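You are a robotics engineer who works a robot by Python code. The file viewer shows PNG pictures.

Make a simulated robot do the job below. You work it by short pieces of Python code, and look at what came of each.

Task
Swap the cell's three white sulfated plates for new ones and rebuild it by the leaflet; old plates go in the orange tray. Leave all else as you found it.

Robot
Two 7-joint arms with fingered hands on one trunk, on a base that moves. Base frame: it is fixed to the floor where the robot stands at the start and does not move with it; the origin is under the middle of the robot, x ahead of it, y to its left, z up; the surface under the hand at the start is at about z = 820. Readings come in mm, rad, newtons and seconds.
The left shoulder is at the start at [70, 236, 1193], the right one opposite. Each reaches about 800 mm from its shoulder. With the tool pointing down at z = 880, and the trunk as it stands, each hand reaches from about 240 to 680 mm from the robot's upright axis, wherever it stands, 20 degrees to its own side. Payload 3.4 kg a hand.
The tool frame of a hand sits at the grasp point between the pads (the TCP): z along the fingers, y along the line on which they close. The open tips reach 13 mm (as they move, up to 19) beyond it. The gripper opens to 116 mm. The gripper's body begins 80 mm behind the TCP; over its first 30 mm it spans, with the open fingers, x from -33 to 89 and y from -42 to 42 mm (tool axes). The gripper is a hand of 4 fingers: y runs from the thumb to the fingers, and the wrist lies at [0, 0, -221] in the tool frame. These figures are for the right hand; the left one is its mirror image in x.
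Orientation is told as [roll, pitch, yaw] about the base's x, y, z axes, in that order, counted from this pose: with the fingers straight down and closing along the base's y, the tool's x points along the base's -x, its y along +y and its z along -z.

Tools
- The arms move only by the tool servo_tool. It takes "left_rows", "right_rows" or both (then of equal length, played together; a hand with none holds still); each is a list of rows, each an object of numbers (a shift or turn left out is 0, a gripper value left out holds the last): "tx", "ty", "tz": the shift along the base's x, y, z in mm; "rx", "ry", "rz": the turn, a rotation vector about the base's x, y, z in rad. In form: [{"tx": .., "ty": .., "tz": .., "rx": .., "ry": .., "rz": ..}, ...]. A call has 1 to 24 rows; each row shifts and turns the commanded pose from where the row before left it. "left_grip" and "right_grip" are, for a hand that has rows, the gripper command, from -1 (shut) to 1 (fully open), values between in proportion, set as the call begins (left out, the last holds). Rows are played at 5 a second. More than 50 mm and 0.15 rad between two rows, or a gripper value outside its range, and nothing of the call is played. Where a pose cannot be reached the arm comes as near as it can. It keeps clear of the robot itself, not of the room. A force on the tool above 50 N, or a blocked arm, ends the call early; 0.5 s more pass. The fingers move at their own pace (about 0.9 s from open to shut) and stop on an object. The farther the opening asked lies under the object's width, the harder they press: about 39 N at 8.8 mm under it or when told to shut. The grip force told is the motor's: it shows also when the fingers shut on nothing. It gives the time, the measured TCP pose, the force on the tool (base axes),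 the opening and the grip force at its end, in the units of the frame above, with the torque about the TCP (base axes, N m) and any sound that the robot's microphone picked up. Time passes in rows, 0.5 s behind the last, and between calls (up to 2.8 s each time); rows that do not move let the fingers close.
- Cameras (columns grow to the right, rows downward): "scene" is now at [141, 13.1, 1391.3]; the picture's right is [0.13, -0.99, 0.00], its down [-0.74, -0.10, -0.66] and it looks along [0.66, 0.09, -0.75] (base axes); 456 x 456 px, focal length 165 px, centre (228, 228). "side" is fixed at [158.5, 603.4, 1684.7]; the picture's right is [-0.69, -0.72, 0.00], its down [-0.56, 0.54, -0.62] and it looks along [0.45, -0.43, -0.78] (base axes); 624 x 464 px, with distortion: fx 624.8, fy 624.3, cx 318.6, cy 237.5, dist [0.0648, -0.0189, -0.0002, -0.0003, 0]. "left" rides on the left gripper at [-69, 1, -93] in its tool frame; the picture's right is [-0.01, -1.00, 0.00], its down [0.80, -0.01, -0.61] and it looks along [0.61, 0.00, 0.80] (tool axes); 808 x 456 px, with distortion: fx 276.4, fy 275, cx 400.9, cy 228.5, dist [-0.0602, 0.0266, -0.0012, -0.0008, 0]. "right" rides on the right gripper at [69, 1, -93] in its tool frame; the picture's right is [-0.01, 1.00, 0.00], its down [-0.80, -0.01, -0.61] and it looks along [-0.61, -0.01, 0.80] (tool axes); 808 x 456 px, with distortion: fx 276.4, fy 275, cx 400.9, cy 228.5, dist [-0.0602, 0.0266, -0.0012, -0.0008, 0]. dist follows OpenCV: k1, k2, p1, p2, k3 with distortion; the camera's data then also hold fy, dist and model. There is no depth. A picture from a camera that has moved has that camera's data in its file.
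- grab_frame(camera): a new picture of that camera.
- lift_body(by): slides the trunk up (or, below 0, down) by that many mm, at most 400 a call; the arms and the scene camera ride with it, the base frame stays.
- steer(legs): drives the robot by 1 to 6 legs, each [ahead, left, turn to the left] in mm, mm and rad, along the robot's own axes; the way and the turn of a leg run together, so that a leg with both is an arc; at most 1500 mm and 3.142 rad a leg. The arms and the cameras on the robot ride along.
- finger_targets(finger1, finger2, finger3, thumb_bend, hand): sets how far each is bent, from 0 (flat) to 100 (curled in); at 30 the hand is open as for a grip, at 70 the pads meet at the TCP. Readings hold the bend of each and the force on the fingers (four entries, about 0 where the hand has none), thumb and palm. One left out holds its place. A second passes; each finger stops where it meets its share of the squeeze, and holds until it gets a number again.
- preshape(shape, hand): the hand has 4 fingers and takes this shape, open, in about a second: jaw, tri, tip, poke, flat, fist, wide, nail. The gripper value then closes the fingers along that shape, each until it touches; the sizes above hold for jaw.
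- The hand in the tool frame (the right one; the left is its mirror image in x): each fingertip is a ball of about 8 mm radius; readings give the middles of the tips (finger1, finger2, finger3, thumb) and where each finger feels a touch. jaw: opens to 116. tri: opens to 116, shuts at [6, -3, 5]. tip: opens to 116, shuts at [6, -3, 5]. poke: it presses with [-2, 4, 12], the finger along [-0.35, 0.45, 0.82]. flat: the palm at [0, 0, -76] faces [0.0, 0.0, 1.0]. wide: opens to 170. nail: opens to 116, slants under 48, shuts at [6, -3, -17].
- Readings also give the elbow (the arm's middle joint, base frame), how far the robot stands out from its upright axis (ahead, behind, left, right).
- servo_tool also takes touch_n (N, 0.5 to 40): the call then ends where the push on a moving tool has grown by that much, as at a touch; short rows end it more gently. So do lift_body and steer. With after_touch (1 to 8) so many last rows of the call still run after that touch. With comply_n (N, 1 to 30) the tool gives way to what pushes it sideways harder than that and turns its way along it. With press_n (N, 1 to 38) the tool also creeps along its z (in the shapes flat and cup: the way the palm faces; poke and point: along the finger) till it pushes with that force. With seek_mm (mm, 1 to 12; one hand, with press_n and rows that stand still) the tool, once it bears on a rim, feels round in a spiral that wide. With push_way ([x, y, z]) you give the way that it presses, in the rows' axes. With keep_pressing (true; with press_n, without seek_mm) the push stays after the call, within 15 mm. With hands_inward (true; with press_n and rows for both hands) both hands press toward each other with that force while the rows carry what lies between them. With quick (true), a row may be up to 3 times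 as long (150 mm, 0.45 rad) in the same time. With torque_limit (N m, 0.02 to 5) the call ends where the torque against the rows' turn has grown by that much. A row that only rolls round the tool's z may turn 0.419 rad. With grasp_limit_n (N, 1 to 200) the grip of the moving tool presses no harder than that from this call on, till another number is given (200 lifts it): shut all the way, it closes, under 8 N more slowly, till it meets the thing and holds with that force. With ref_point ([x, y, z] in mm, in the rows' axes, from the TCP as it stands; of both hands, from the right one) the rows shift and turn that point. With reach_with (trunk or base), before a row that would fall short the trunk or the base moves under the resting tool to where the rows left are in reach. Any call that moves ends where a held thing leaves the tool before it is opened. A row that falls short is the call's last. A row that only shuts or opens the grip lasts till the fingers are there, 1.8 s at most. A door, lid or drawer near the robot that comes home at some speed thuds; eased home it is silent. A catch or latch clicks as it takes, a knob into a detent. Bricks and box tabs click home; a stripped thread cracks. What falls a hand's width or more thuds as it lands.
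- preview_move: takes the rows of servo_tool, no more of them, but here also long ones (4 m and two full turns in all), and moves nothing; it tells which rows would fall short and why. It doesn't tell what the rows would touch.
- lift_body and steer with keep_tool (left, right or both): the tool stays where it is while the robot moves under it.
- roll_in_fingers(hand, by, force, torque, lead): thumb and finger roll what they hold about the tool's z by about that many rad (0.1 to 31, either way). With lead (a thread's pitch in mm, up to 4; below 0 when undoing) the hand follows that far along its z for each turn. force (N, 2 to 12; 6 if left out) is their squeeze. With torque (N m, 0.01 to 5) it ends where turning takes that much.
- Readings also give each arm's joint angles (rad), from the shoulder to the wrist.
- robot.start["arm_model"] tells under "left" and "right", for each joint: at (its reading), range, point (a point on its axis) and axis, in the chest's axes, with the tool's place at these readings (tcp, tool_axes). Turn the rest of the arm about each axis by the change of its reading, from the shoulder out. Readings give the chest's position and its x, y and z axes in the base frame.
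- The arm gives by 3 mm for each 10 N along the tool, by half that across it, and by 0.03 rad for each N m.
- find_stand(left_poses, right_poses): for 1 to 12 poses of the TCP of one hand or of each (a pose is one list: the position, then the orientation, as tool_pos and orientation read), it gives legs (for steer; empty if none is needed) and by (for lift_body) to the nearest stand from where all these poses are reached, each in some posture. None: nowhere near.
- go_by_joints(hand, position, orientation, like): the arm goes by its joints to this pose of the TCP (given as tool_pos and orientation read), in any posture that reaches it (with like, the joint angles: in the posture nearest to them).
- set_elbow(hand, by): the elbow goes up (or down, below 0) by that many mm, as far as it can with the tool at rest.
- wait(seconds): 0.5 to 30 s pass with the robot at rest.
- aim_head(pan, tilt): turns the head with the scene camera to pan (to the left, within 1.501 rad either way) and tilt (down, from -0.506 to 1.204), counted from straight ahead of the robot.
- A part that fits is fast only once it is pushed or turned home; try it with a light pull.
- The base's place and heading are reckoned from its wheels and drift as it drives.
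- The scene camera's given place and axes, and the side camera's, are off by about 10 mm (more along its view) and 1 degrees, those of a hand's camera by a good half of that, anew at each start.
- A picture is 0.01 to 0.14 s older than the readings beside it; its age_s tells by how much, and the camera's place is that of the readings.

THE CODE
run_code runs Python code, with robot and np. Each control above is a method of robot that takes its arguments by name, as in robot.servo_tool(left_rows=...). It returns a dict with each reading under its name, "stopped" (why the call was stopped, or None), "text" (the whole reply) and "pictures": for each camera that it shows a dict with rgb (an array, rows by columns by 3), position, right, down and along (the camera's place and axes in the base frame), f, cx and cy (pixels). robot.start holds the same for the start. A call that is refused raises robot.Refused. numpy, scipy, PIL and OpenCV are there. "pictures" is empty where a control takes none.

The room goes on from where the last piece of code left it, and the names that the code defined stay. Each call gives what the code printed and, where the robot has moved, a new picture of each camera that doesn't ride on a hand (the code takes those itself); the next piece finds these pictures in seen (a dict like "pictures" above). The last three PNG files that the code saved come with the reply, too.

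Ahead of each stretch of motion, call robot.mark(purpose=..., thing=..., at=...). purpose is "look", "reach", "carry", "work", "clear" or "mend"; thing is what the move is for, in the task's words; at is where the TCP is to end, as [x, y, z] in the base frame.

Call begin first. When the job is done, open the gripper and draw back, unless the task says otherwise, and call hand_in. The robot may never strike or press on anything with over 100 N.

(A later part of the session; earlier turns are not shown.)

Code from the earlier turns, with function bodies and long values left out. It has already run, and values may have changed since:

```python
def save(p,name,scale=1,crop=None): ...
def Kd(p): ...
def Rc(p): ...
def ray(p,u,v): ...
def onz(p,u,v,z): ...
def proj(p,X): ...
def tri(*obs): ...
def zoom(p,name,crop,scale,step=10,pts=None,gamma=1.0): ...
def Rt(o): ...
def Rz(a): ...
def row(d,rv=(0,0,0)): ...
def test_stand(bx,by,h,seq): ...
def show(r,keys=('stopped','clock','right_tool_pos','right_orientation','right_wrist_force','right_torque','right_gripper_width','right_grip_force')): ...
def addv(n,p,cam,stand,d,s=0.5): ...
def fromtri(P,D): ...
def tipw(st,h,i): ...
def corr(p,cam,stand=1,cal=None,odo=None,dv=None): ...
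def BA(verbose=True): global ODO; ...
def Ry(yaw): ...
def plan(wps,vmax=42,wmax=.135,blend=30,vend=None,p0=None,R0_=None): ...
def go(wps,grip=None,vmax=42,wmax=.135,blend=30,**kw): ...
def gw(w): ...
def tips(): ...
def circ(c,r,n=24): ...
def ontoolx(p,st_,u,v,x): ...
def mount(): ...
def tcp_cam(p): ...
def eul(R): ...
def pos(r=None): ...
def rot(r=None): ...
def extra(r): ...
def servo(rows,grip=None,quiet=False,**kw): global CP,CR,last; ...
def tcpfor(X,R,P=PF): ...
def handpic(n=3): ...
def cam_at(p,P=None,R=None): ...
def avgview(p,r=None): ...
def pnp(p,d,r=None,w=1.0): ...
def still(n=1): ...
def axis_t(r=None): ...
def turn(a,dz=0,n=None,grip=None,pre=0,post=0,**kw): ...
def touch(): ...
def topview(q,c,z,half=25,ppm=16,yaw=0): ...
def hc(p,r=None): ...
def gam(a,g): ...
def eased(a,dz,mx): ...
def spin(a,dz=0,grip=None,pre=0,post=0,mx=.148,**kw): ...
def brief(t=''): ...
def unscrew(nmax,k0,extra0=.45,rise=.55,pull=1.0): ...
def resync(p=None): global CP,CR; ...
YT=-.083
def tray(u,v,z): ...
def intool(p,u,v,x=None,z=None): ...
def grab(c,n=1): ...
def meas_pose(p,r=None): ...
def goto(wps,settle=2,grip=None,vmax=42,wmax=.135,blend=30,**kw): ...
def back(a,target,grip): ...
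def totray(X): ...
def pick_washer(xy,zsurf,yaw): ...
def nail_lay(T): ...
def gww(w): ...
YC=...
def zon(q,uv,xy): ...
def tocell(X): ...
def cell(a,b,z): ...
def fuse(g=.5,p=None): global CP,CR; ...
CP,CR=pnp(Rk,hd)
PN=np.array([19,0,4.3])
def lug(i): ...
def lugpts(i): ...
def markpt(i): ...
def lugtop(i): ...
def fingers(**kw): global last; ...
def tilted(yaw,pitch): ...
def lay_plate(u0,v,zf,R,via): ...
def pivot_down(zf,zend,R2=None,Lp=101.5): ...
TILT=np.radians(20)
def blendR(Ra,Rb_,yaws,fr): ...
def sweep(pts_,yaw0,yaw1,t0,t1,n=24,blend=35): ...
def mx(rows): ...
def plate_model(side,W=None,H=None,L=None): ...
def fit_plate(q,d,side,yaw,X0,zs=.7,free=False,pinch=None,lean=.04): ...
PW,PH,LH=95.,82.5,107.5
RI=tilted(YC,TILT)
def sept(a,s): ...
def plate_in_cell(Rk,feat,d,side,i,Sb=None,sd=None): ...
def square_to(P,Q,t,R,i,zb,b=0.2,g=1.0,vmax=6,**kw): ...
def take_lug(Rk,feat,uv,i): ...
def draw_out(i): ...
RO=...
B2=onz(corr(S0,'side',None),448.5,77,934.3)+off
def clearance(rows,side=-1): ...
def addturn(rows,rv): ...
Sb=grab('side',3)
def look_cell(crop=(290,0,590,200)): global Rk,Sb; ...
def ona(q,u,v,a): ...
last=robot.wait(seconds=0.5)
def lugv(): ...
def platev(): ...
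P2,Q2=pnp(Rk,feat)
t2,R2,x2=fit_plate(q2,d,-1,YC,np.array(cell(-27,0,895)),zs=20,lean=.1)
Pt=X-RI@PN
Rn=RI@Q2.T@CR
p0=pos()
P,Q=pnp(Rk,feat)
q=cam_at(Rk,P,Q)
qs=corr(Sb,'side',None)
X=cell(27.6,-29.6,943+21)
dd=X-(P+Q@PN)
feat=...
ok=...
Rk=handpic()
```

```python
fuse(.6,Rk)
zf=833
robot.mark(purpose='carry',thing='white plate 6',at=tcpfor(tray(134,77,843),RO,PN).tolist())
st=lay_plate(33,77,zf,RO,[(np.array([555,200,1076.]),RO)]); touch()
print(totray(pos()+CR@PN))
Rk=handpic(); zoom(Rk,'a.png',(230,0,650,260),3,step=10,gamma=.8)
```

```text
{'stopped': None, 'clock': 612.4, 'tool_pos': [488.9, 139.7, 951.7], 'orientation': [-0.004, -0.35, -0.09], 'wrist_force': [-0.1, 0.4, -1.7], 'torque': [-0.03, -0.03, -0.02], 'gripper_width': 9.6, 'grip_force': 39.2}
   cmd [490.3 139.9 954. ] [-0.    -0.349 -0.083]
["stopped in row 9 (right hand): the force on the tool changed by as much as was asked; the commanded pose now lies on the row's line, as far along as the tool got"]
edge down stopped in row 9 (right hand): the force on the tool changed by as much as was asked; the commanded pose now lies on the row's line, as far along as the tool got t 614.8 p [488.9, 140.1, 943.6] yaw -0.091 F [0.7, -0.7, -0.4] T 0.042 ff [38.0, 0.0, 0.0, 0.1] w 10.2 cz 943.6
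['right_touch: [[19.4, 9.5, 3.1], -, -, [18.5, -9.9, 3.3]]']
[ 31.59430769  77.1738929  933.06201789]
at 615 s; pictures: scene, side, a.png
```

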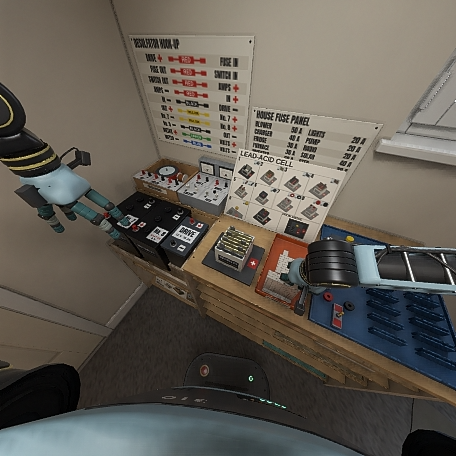

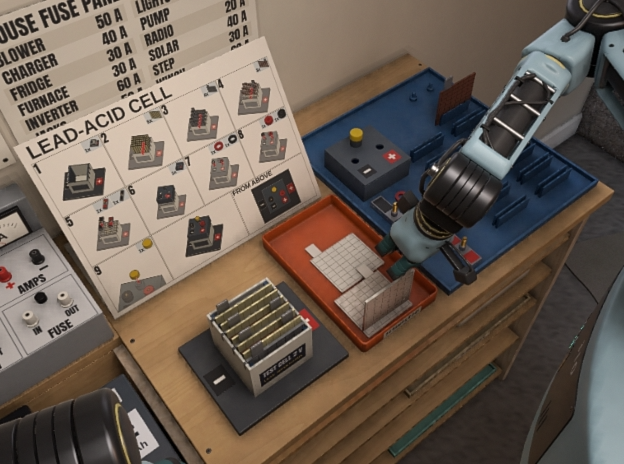

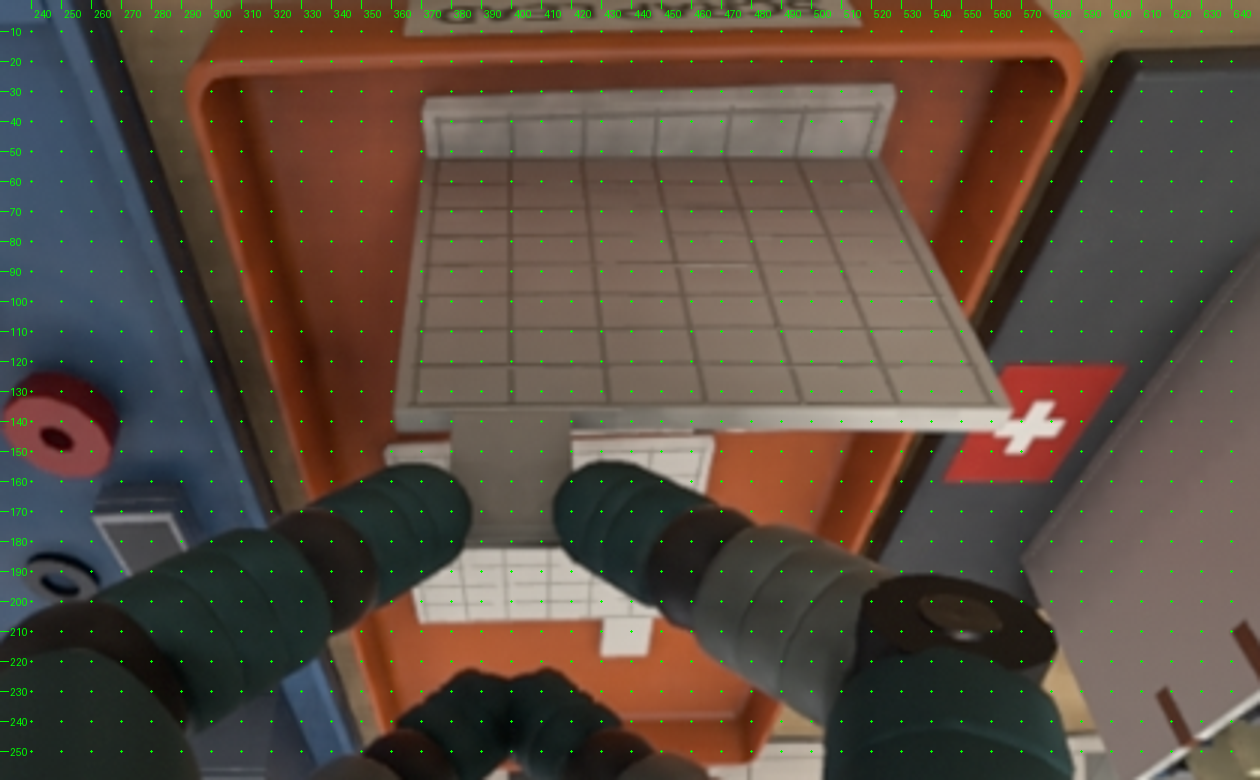

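```python
rows=pivot_down(831.5,842.5)
e=Rz(YT)@np.array([1,0,0.])
for k in range(3): rows[k]['tx']+=e[0]*4/3; rows[k]['ty']+=e[1]*4/3
servo(rows,grasp_limit_n=12,touch_n=9,quiet=True); brief('flat'); touch(); print(totray(pos()+CR@PN))
Rk=handpic(); zoom(Rk,'a.png',(200,0,680,280),2.5,step=20,gamma=.8)
```

```text
['stopped in row 12 (right hand): the held thing left the tool; the commanded pose is now the measured one']
flat stopped in row 12 (right hand): the held thing left the tool; the commanded pose is now the measured one t 620.6 p [584.9, 131.7, 879.6] yaw -0.091 F [0.2, -0.4, -1.5] T 0.027 ff [0.0, 0.0, 0.1, 0.1] w 0.0 cz 879.6
[]
[127.96022525  76.76166465 869.06201789]
at 621 s; pictures: scene, side, a.png
```

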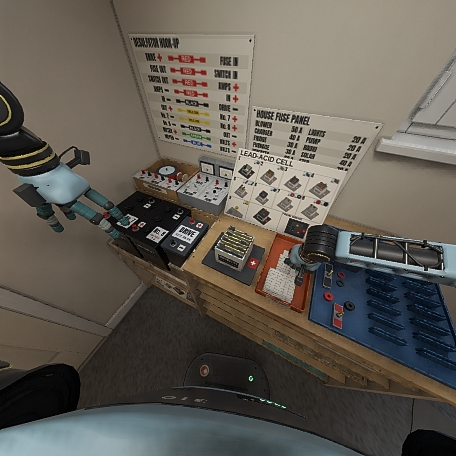

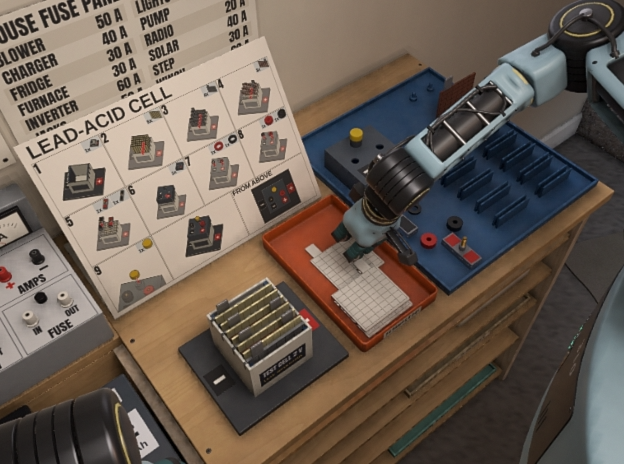

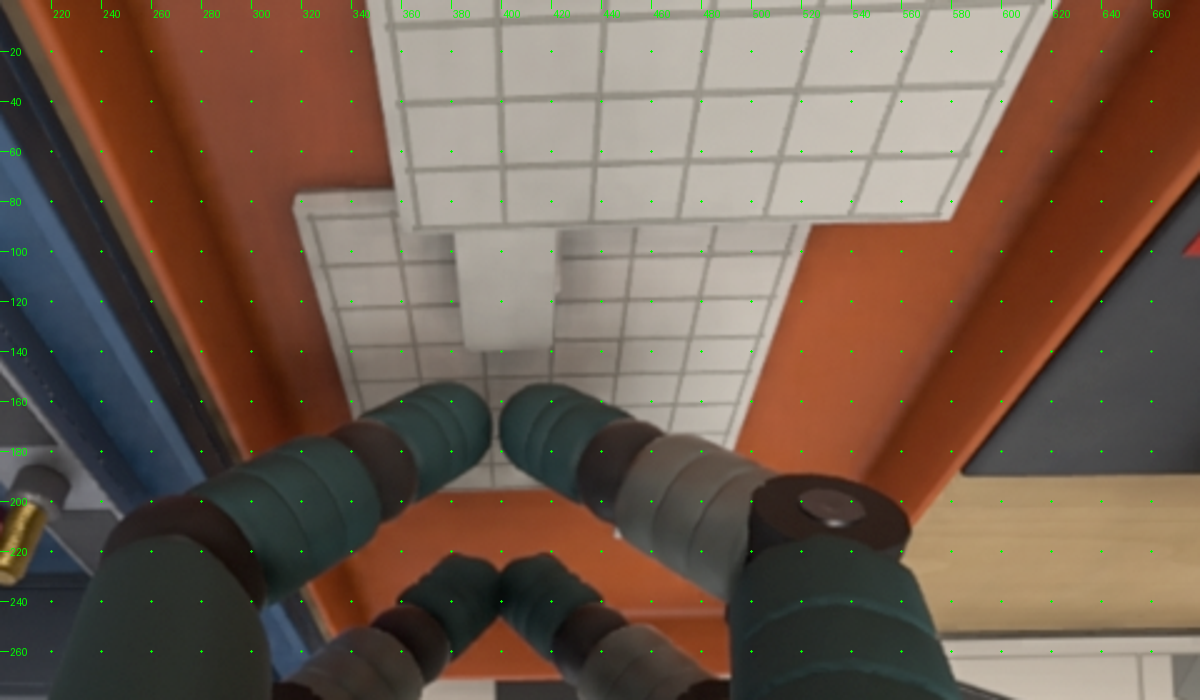

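```python
R0t=tilted(YT-np.pi,0); print(B2)
end=tcpfor(np.array(B2)+[0,0,-6+22],R0t,PN); print(end)
rows=sweep([[575,115,955],[590,-70,1000],end+[-25,18,34],end+[0,0,14],end],YT,YT-np.pi,TILT,0,blend=25)
print(mx(rows)); pv=robot.preview_move(right_rows=rows)['text']; print(pv)
rows2=rows[:-1]+[row(np.array([rows[-1][k] for k in ('tx','ty','tz')])+[0,0,-24],[rows[-1][k] for k in ('rx','ry','rz')])]
print(robot.preview_move(right_rows=rows2)['text'])
Sb=grab('side',3); qs=corr(Sb,'side',None); zoom(Sb,'a.png',(410,50,510,150),8,step=10,pts=proj(qs,np.array([B2])),gamma=.7)
```

```text
[ 718.21175863 -246.71496169  934.3       ]
[ 699.27716657 -245.13977173  954.6       ]
(np.float64(21.4), np.float64(0.138))
every row is in reach
right fingertips at the last pose, as now bent (base frame): [[718.0, -255.0, 950.0], [680.0, -249.0, 948.0], [681.0, -236.0, 948.0], [718.0, -237.0, 950.0]]
every row is in reach
right fingertips at the last pose, as now bent (base frame): [[718.0, -255.0, 926.0], [680.0, -249.0, 924.0], [681.0, -236.0, 924.0], [718.0, -237.0, 926.0]]
at 621 s; pictures: scene, side, a.png
```

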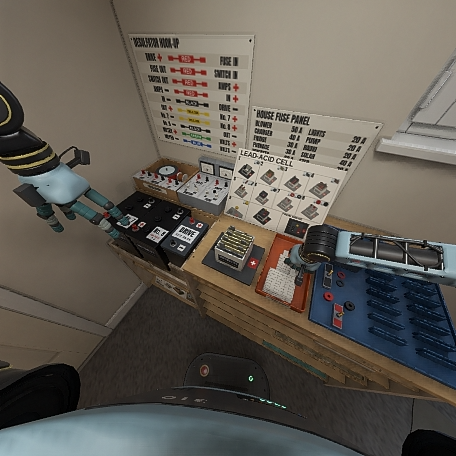

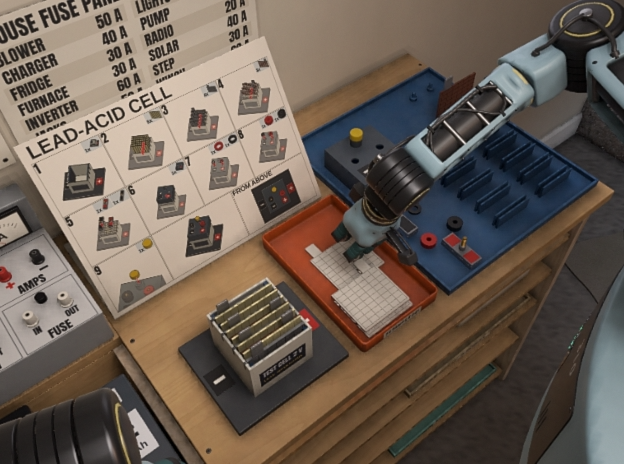

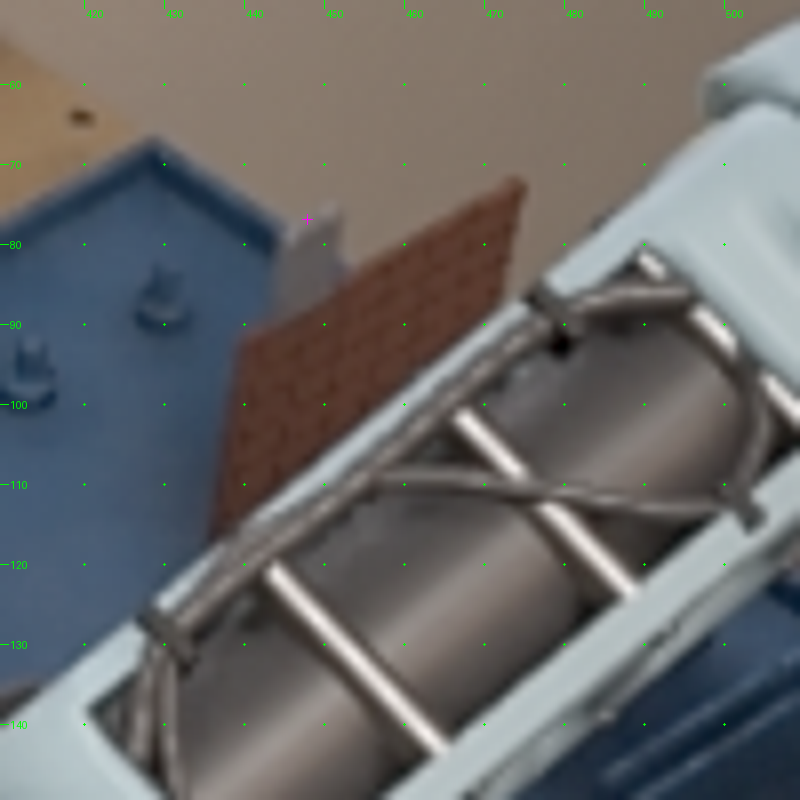

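```python
robot.mark(purpose='reach',thing='second new brown plate',at=(end-[0,0,22]).tolist())
servo(rows,grip=gww(32),grasp_limit_n=200,quiet=True); brief('over')
Rk=handpic(); P,Q=meas_pose(Rk); q=cam_at(Rk,P,Q); print(P,CP,eul(Q))
m=plate_model(-1); R0=Rz(YT-np.pi); t0=np.array(B2)-R0@np.array(m['lug'])
uv=proj(q,np.array([t0+R0@np.array(m[k]) for k in m])); print(uv.round(1),t0)
zoom(Rk,'a.png',(320,60,600,260),4.5,step=10,pts=uv,gamma=.6)
```

```text
over None t 626.6 p [700.7, -245.1, 955.8] yaw 3.057 F [-0.4, 0.4, -0.4] T 0.017 ff [0.0, 0.0, 0.0, 0.1] w 30.5 cz 954.6
[ 701.04982974 -245.38428862  956.15466498] [ 699.27716657 -245.13977173  954.6       ] [ 0.00191059 -0.00549392  3.0577464 ]
[[367.  135.2]
 [540.3 134.9]
 [377.  100. ]
 [497.5  99.8]
 [399.3 157.2]] [ 715.72461658 -276.611686    826.8       ]
at 627 s; pictures: scene, side, a.png
```

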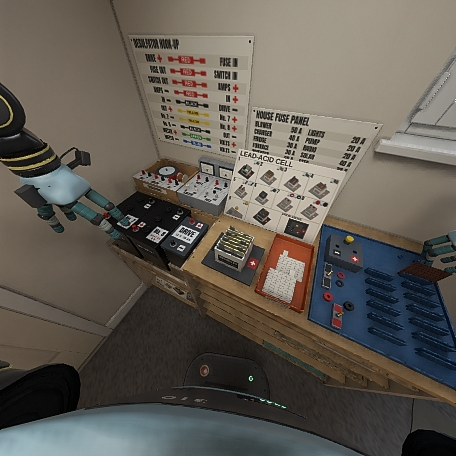

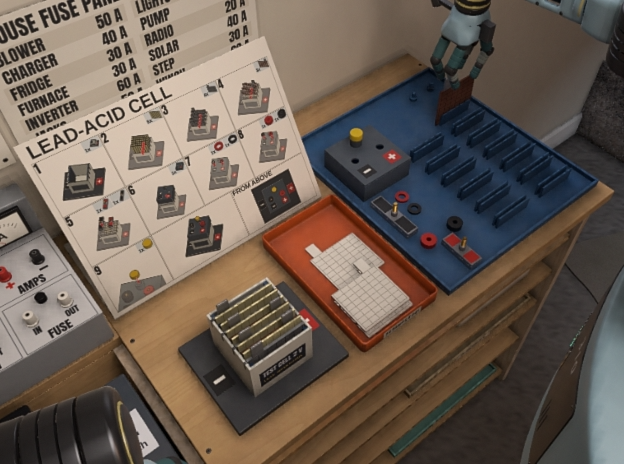

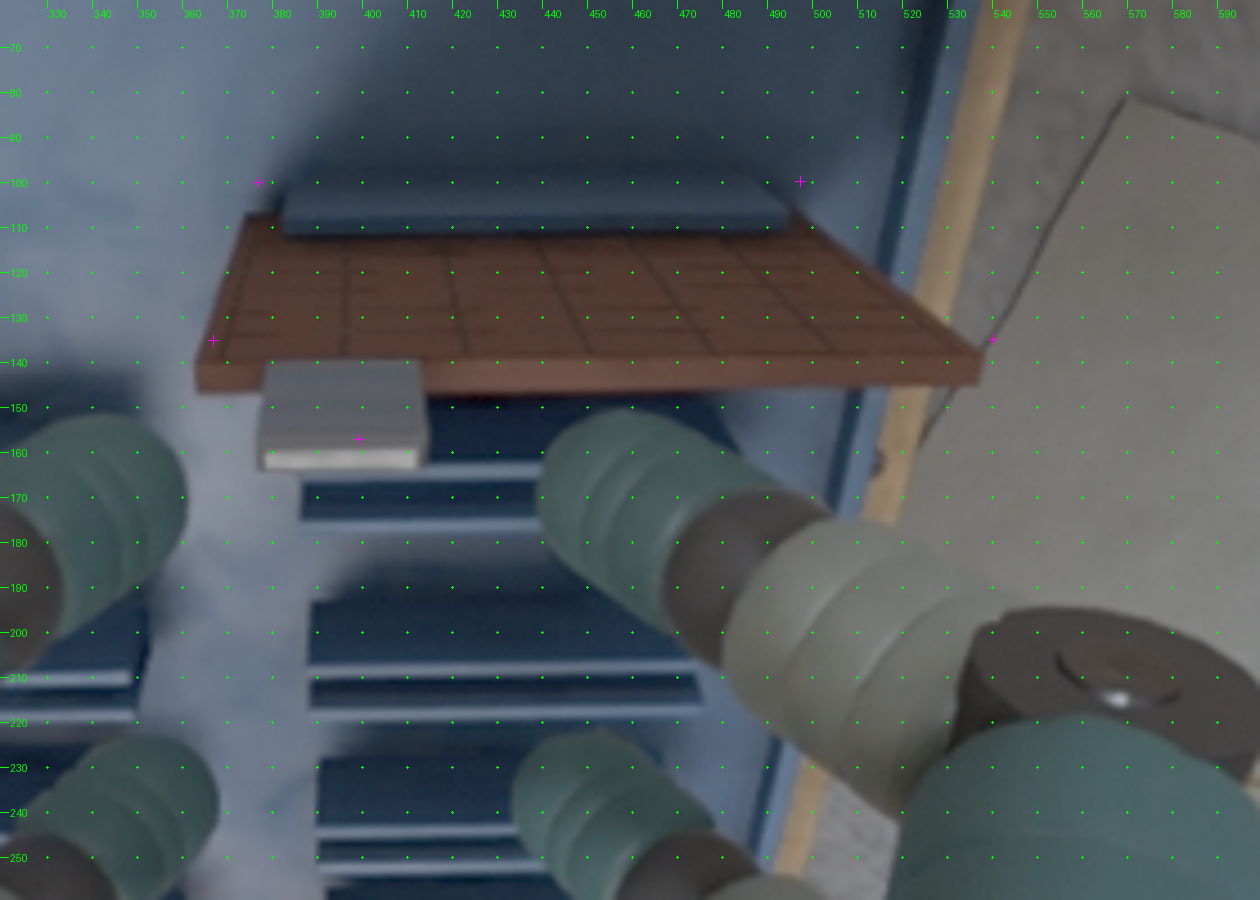

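```python
d={'TL':(362.8,140.4),'TR':(538.2,137.7),'BL':(373.9,107),'BR':(495.7,105),'lug':(395.5,160.6)}
t,R,x=fit_plate(q,d,-1,YT-np.pi,[713,-275,828.0])
tg=t+R@np.array([0,-30,LH-6.3]); pin=P+Q@PN; dd=tg-pin; print(tg,dd)
go([(pos()+dd,None)],vmax=8,touch_n=6,quiet=True); brief('down')
Rk=handpic(); P,Q=meas_pose(Rk); q=cam_at(Rk,P,Q); uv=proj(q,P+Q@PN+[0,0,6.3]); print(uv, P+Q@PN)
zoom(Rk,'a.png',(320,90,600,230),4.5,step=10,pts=uv,gamma=.6)
```

```text
fit [ 711.885 -274.336  829.16    -0.      -0.033    0.012] res [ 0.5 -0.3 -0.2 -0.2  0.7 -0.1 -0.7 -0.  -0.3  0.3]
[ 717.3278271  -244.68611305  930.31715169] [ -2.63074044   2.29557259 -21.43320201]
down None t 628.2 p [696.8, -239.6, 931.5] yaw 3.057 F [-0.9, 1.1, 0.3] T 0.009 ff [0.1, 0.1, 0.1, 0.0] w 30.5 cz 933.2
[[399.59571364 176.77317087]] [ 716.32237402 -241.84481207  927.61664906]
at 628 s; pictures: scene, side, a.png
```

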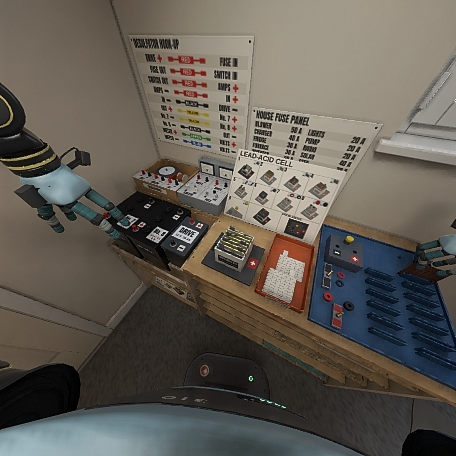

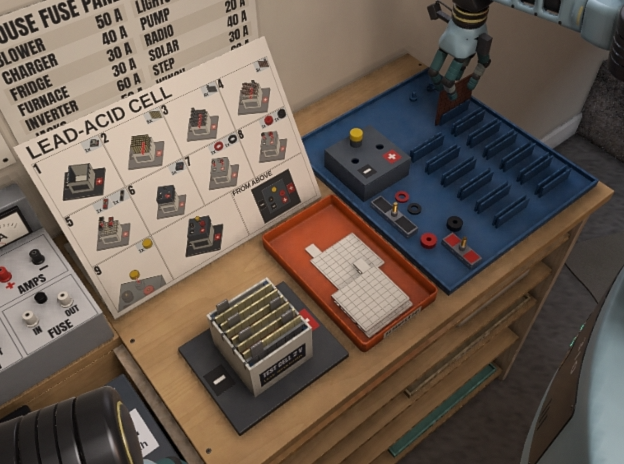

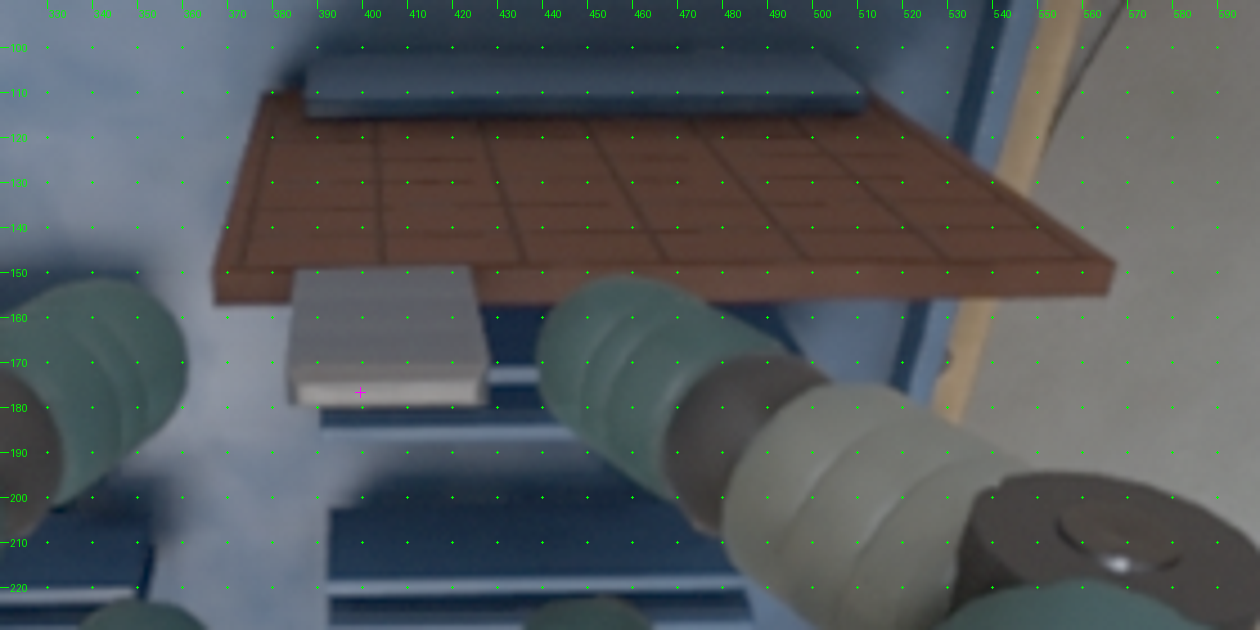

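```python
d={'TL':(366.6,149.5),'TR':(567.5,147.5),'BL':(378,110),'BR':(512.4,109),'lug':(405.7,175)}
t,R,x=fit_plate(q,d,-1,YT-np.pi,[712,-274.5,828.0],zs=2)
tg=t+R@np.array([0,-30,LH-7]); pin=P+Q@PN; dd=tg-pin; print(tg,dd)
dd[2]=np.clip(dd[2],0,1.5)
if np.linalg.norm(dd)<4.5:
    servo([row(dd/2)]*2+still(1),quiet=True)
    Rg=handpic(); zoom(Rg,'b.png',(320,90,600,230),4.5,step=10,gamma=.6); Pg,Qg=meas_pose(Rg); print(Pg+Qg@PN)
    servo(still(6),grip=-1,grasp_limit_n=200,quiet=True); brief('pinch'); touch(); tips()
    Rk=handpic(); zoom(Rk,'a.png',(320,90,600,230),4.5,step=10,gamma=.6)
```

```text
fit [ 710.938 -274.1    827.554    0.003   -0.037    0.008] res [ 0.4 -0.4  0.7  0.   0.6 -0.  -1.4 -0.1 -0.5  0.4]
[ 716.94975054 -244.16900457  927.89494375] [ 0.62737652 -2.32419249  0.27829469]
[ 717.31348682 -245.9002762   928.29747182]
pinch None t 631.2 p [698.2, -242.9, 932.0] yaw 3.057 F [-0.2, -0.1, 0.1] T 0.008 ff [36.4, 0.0, 0.0, 0.0] w 11.7 cz 933.4
['right_touch: [[18.3, 9.0, 4.0], -, -, [18.5, -9.1, 3.0]]']
tips [[18.6, 13.5, 4.1], [-18.6, 4.6, 3.2], [-18.4, -3.6, 4.6], [17.8, -12.0, 2.5]] bend [67.0, 72.0, 72.0, 64.0] ff [36.4, 0.0, 0.0, 0.0, 36.1, 0.0]
at 631 s; pictures: scene, side, b.png, a.png
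```

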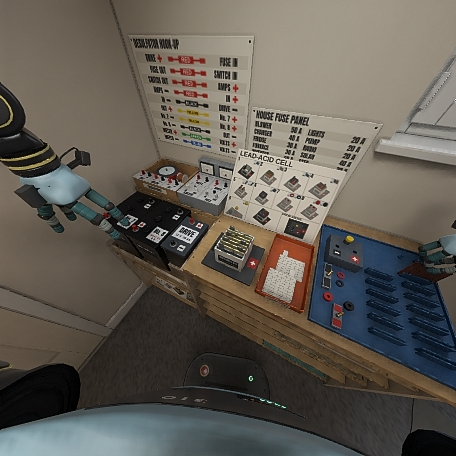

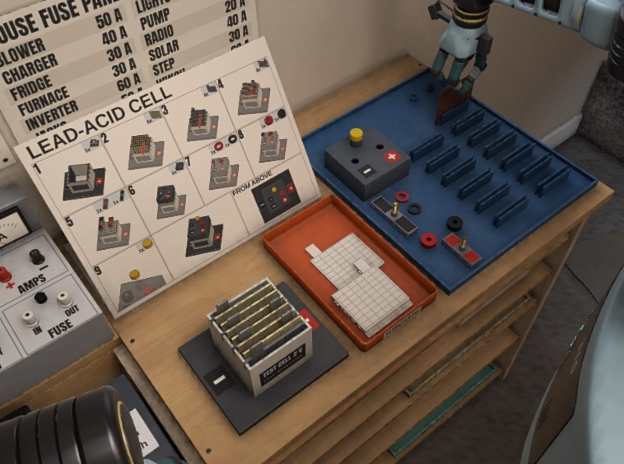

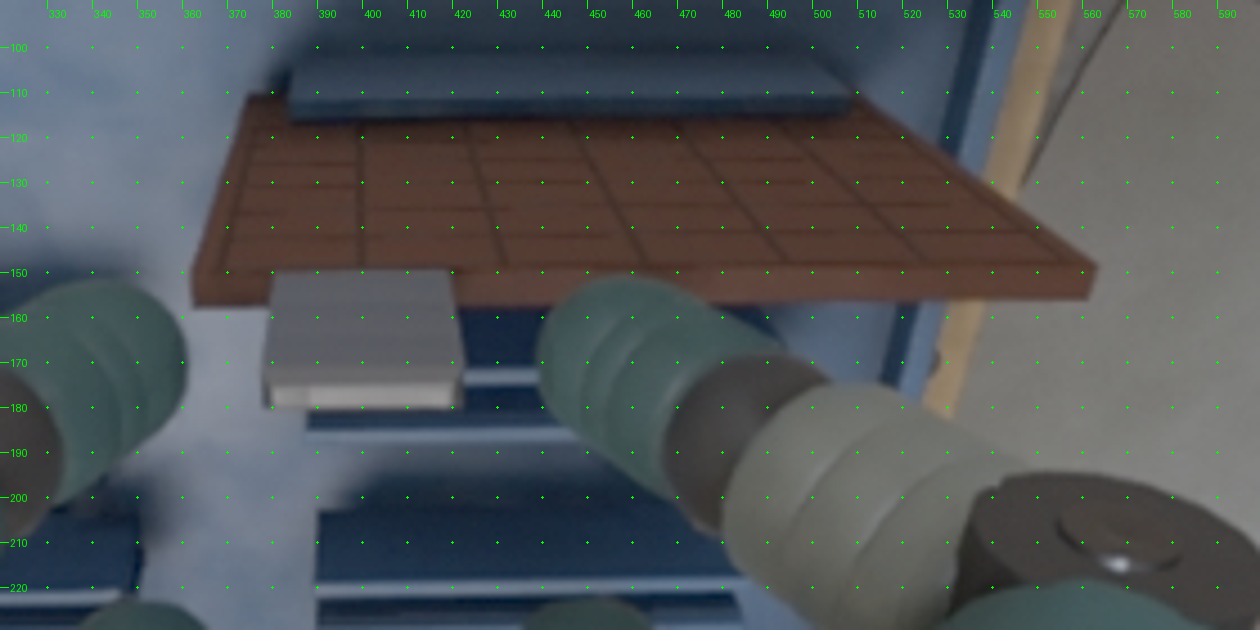

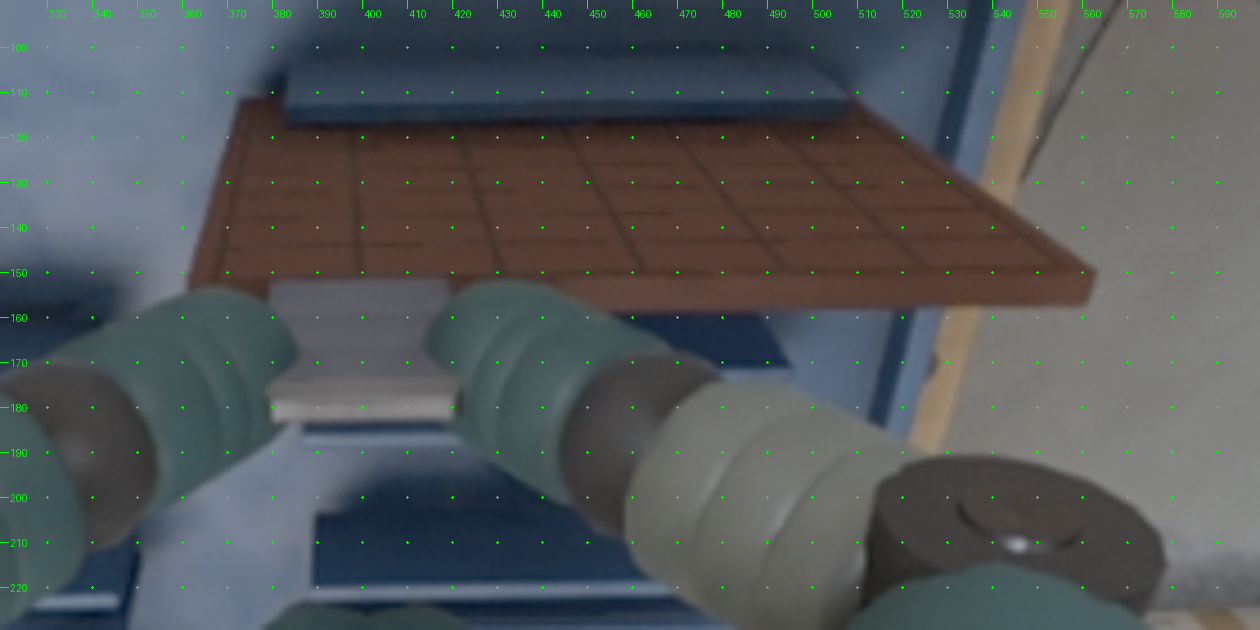

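```python
RI0=tilted(YC,0); end=tcpfor(lug(6)+[0,0,126],RI0,PN); print(end)
robot.mark(purpose='carry',thing='second new brown plate',at=end.tolist())
servo([row([0,0,1.5]),row([0,0,3])]+[row([0,0,5])]*2,touch_n=10,quiet=True); brief('lift'); 
if not last['stopped']:
    goto([(pos()+[0,0,34],None)],vmax=14,settle=0,quiet=True); touch()
pts_=[[590,-180,995],[565,85,1012],[590,190,1068],end+[0,-50,4],end]
rows=sweep(pts_,YT-np.pi,YC,0,0)
print(mx(rows)); clearance(rows); print(robot.preview_move(right_rows=rows)['text'])
Rk=handpic(); zoom(Rk,'a.png',(320,90,600,230),4.5,step=10,gamma=.6)
```

```text
[ 601.68949055  321.95097608 1073.8       ]
lift None t 632.5 p [697.6, -243.3, 947.2] yaw 3.057 F [0.7, -0.2, -3.4] T 0.007 ff [36.2, 0.1, 0.0, 0.0] w 11.7 cz 947.9
['right_touch: [[19.2, 9.2, 3.5], -, -, [17.5, -9.2, 3.1]]']
(np.float64(28.0), np.float64(0.137))
[ 685. -238.  983.] far corner [ 703. -316.  878.] near [ 705. -221.  878.]
[ 662. -224.  986.] far corner [ 690. -298.  880.] near [ 678. -204.  880.]
[ 638. -209.  989.] far corner [ 676. -279.  883.] near [ 652. -187.  883.]
[ 614. -194.  992.] far corner [ 662. -259.  886.] near [ 625. -171.  886.]
[ 596. -174.  995.] far corner [ 651. -231.  889.] near [ 603. -149.  889.]
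[ 587. -148.  997.] far corner [ 650. -197.  891.] near [ 591. -122.  891.]
[ 584. -120.  999.] far corner [ 654. -160.  893.] near [585. -94. 893.]
[ 582.  -92. 1001.] far corner [ 656. -122.  895.] near [579. -66. 895.]
[ 579.  -64. 1002.] far corner [656. -84. 897.] near [573. -39. 897.]
[ 576.  -37. 1004.] far corner [656. -45. 898.] near [567. -13. 898.]
[ 574.   -9. 1006.] far corner [654.  -7. 900.] near [561.  14. 900.]
[ 571.   19. 1008.] far corner [650.  32. 902.] near [555.  39. 902.]
[ 569.   47. 1010.] far corner [645.  71. 904.] near [550.  65. 904.]
[ 567.   75. 1013.] far corner [640. 108. 907.] near [546.  90. 907.]
[ 569.  101. 1021.] far corner [636. 144. 916.] near [547. 113. 916.]
[ 575.  126. 1034.] far corner [635. 178. 928.] near [550. 135. 928.]
[ 580.  150. 1047.] far corner [633. 210. 941.] near [555. 155. 941.]
[ 586.  174. 1059.] far corner [630. 241. 953.] near [560. 176. 953.]
[ 591.  200. 1068.] far corner [626. 272. 962.] near [565. 199. 962.]
[ 595.  228. 1072.] far corner [620. 304. 967.] near [570. 223. 967.]
[ 599.  255. 1076.] far corner [613. 334. 970.] near [575. 247. 970.]
[ 601.  283. 1077.] far corner [604. 363. 971.] near [578. 271. 971.]
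[ 602.  311. 1075.] far corner [594. 390. 969.] near [580. 296. 969.]
[ 602.  322. 1074.] far corner [589. 401. 968.] near [581. 306. 968.]
every row is in reach
right fingertips at the last pose, as now bent (base frame): [[584.0, 337.0, 1069.0], [622.0, 326.0, 1070.0], [621.0, 317.0, 1069.0], [583.0, 311.0, 1071.0]]
at 634 s; pictures: scene, side, a.png
```

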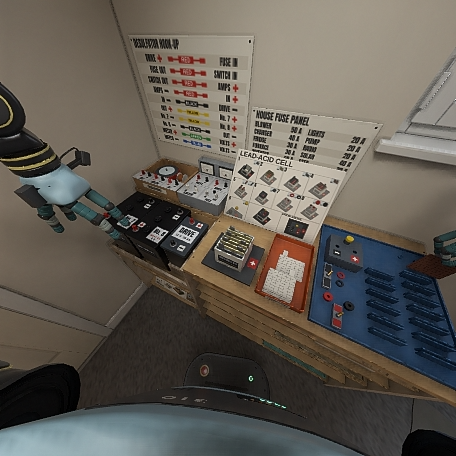

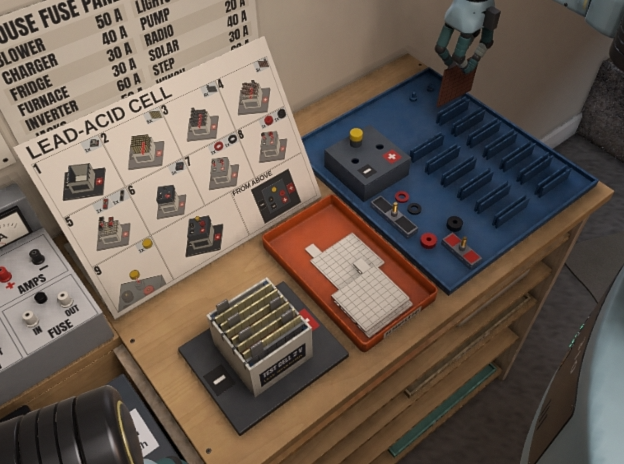

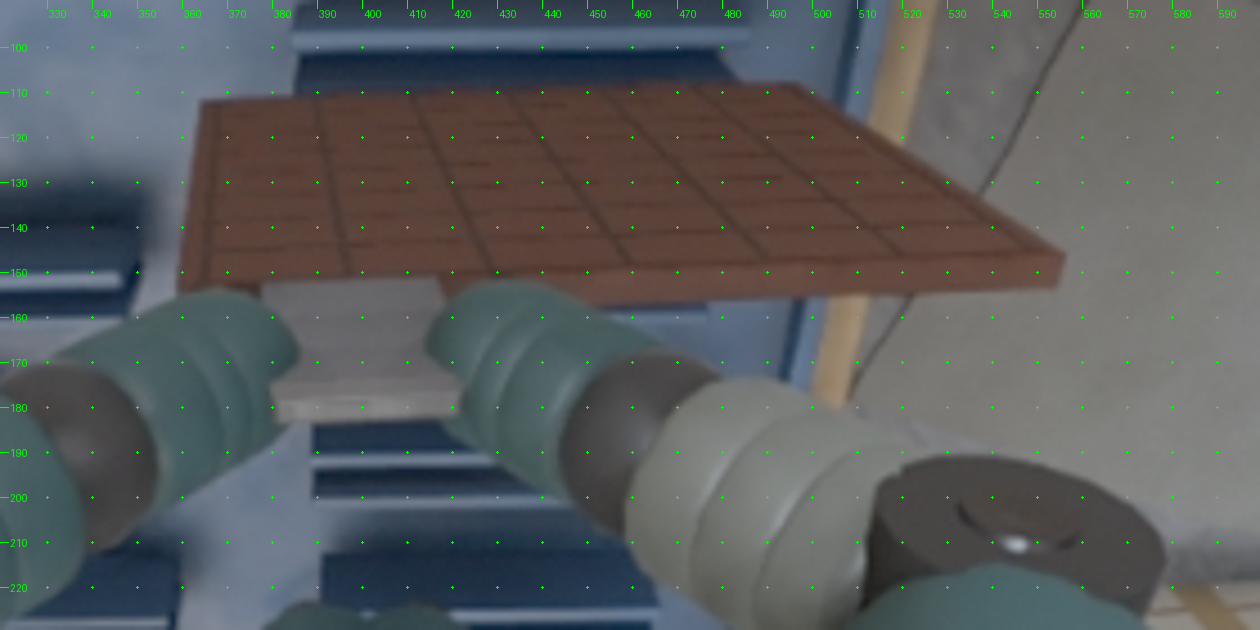

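```python
d={'TL':(358.8,153),'TR':(556.4,146),'BL':(364.4,112),'BR':(497.5,107.7),'lug':(401,178.4)}
P,Q=meas_pose(Rk); q=cam_at(Rk,P,Q); pin=P+Q@PN
t,R,x=fit_plate(q,d,-1,YT-np.pi,pin+[0,-30,-101],zs=5,pinch=(pin,6.8),lean=.1)
rvt=RI0.T@(Rz(YC)@np.array([-np.clip(x[3],-.08,.08),-np.clip(x[4],-.04,.04),0]))
rows=sweep(pts_,YT-np.pi,YC,0,0); rows,Re=addturn(rows,rvt); print(eul(Re),mx(rows)); pv=robot.preview_move(right_rows=rows)['text']; print(pv)
if 'every row is in reach' in pv:
    servo(rows,quiet=True); brief('over'); servo(still(7),quiet=True); brief('settled'); touch()
    look_cell((290,20,590,230))
```

```text
fit [ 711.917 -269.966  875.735   -0.069   -0.034    0.01 ] res [ 0.1 -0.2  0.2 -0.3  1.  -0.3 -1.   0.2 -0.3  0.4]
[ 0.06854879  0.03444893 -0.08278368] (np.float64(28.0), np.float64(0.137))
every row is in reach
right fingertips at the last pose, as now bent (base frame): [[584.0, 338.0, 1071.0], [621.0, 326.0, 1070.0], [621.0, 318.0, 1068.0], [583.0, 312.0, 1071.0]]
over None t 639.6 p [601.7, 324.2, 1070.1] yaw -0.084 F [0.4, 0.0, -2.2] T -0.03 ff [35.2, 0.0, 0.0, 0.0] w 11.6 cz 1073.8
settled None t 641.1 p [601.7, 324.2, 1070.1] yaw -0.084 F [0.0, -0.9, -2.3] T 0.017 ff [35.1, 0.0, 0.0, 0.1] w 11.6 cz 1073.8
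['right_touch: [[19.0, 9.0, 3.5], -, -, [18.9, -8.7, 3.3]]']
[([-41.0, 50.0, 922.0], [491.9, 1.8]), ([-28.0, -50.0, 922.0], [356.6, 24.9]), ([-14.0, 50.0, 922.0], [485.9, 45.8]), ([0.0, -50.0, 922.0], [359.8, 66.7]), ([14.0, 50.0, 922.0], [480.8, 83.9]), ([28.0, -50.0, 922.0], [362.7, 103.2]), ([41.0, 50.0, 922.0], [476.2, 117.5]), ([-41.0, 30.0, 949.0], [475.5, -2.9]), ([-28.0, -30.0, 949.0], [384.3, 23.1]), ([-14.0, 30.0, 949.0], [470.1, 46.7]), ([-0.0, -30.0, 949.0], [385.8, 69.4]), ([14.0, 30.0, 949.0], [465.5, 89.1]), ([28.0, -30.0, 949.0], [387.2, 109.4]), ([41.0, 30.0, 949.0], [461.5, 125.9]), ('baseBL', [488.1, 135.5]), ('base+', [338.6, 61.5]), ('base-', [482.3, 59.6]), ('cFR', [350.1, -21.8]), ('cFL', [497.4, -21.4]), ('screwB', [509.7, 175.9])]
at 641 s; pictures: scene, side, a.png, b.png
```

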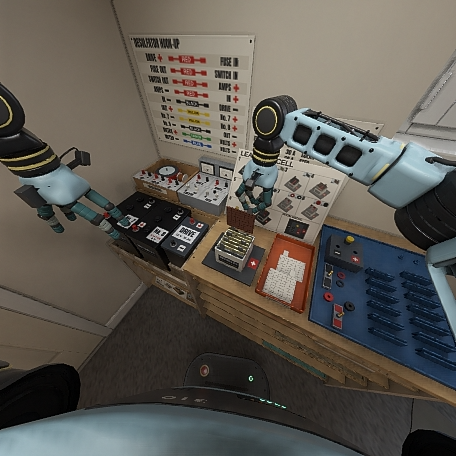

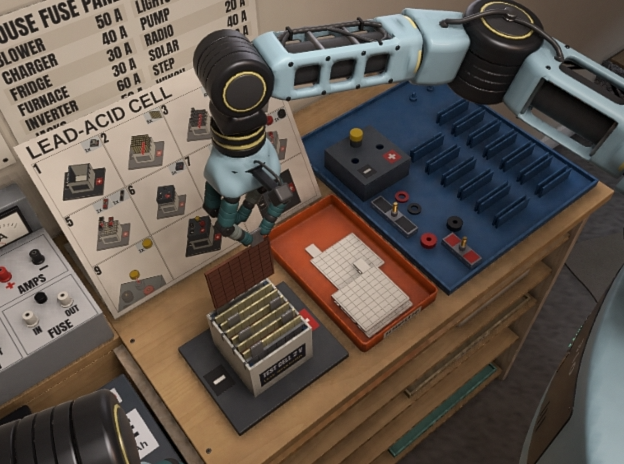

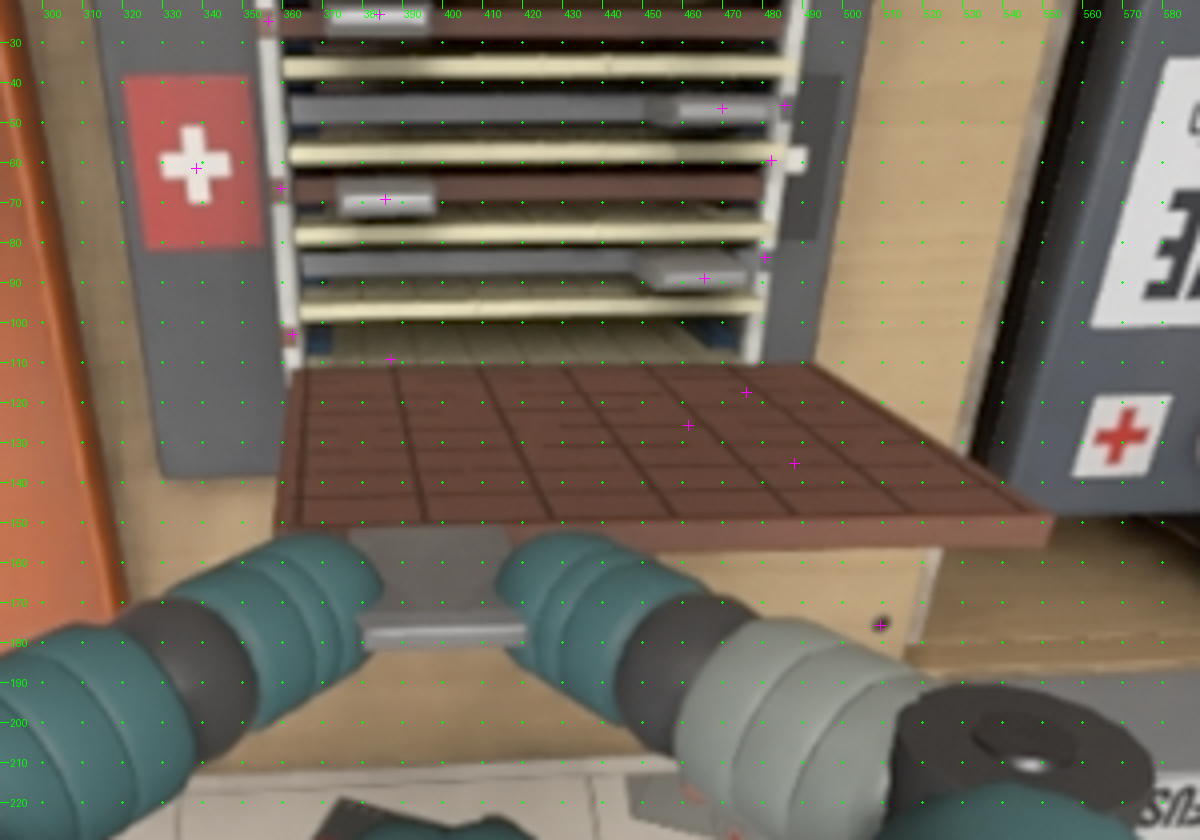

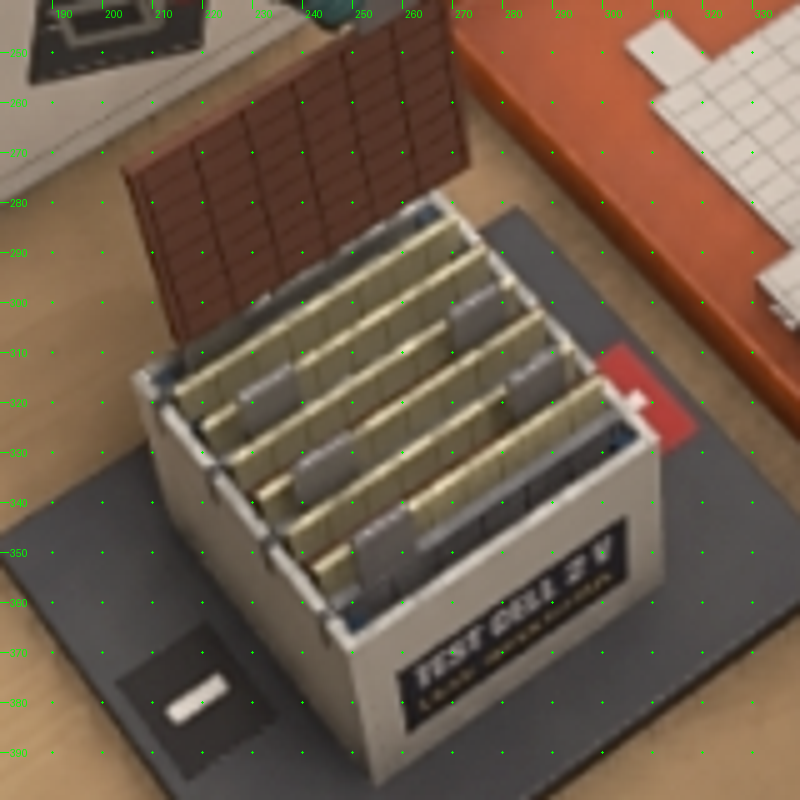

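```python
feat={'base+':(338.3,60.8),markpt(2):(356.3,25),markpt(4):(359,67),markpt(6):(362,102.8),markpt(3):(486,46.5),markpt(5):(480.5,84.5),lugtop(2):(384.5,24),lugtop(3):(470.5,46.8),lugtop(4):(386.3,70),lugtop(5):(464.8,89),'screwB':(510,175)}
d={'TL':(357.8,151.5),'TR':(553,148.3),'BL':(362.8,111.5),'BR':(493,110),'lug':(400.5,177.8)}
sd={'TR':(205,274.3),'BL':(273.3,272),'BR':(215,308.5)}
P,Q,t,R=plate_in_cell(Rk,feat,d,-1,6,Sb,sd)
q=cam_at(Rk,P,Q)
for k in ('BL','BR'): print(tocell(t+R@m[k]).round(1))
print('plate tops',[tocell(onz(q,420,v,924)).round(1) for v in (28.5,43.2,49.8,62.8,69,81.8,87.5)])
zoom(Rk,'a.png',(345,20,415,120),9,step=10,gamma=.55); zoom(Rk,'b.png',(435,20,505,120),9,step=10,gamma=.55)
```

```text
pnp shift [-0.3658  0.0995  0.0379  0.0002 -0.0017  0.0001] res 0.8
fit [584.862 353.592 967.24   -0.02    0.001  -0.013] res [ 0.2  0.1 -0.2 -0.3  0.2 -0.2 -0.   0.2 -0.1  0.1]
bottom mid (cell) [ 27.2   0.1 967.2] slot a 27.6 roll,lean,yaw [-0.02   0.001 -0.013] lug [  26.9  -27.7 1075.3] pinch [  27.1  -27.5 1067. ]
side res {'TR': [0.4, 1.1], 'BL': [0.4, 1.6], 'BR': [0.5, 1.4]}
[ 24.3 -47.3 968.2]
[ 25.6  47.6 966.3]
plate tops [array([-25.2,  -2.8, 924. ]), array([-15.7,  -2.5, 924. ]), array([-11.3,  -2.4, 924. ]), array([ -2.4,  -2.1, 924. ]), array([  2.,  -2., 924.]), array([ 11.4,  -1.7, 924. ]), array([ 15.8,  -1.6, 924. ])]
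at 641 s; pictures: a.png, b.png
```

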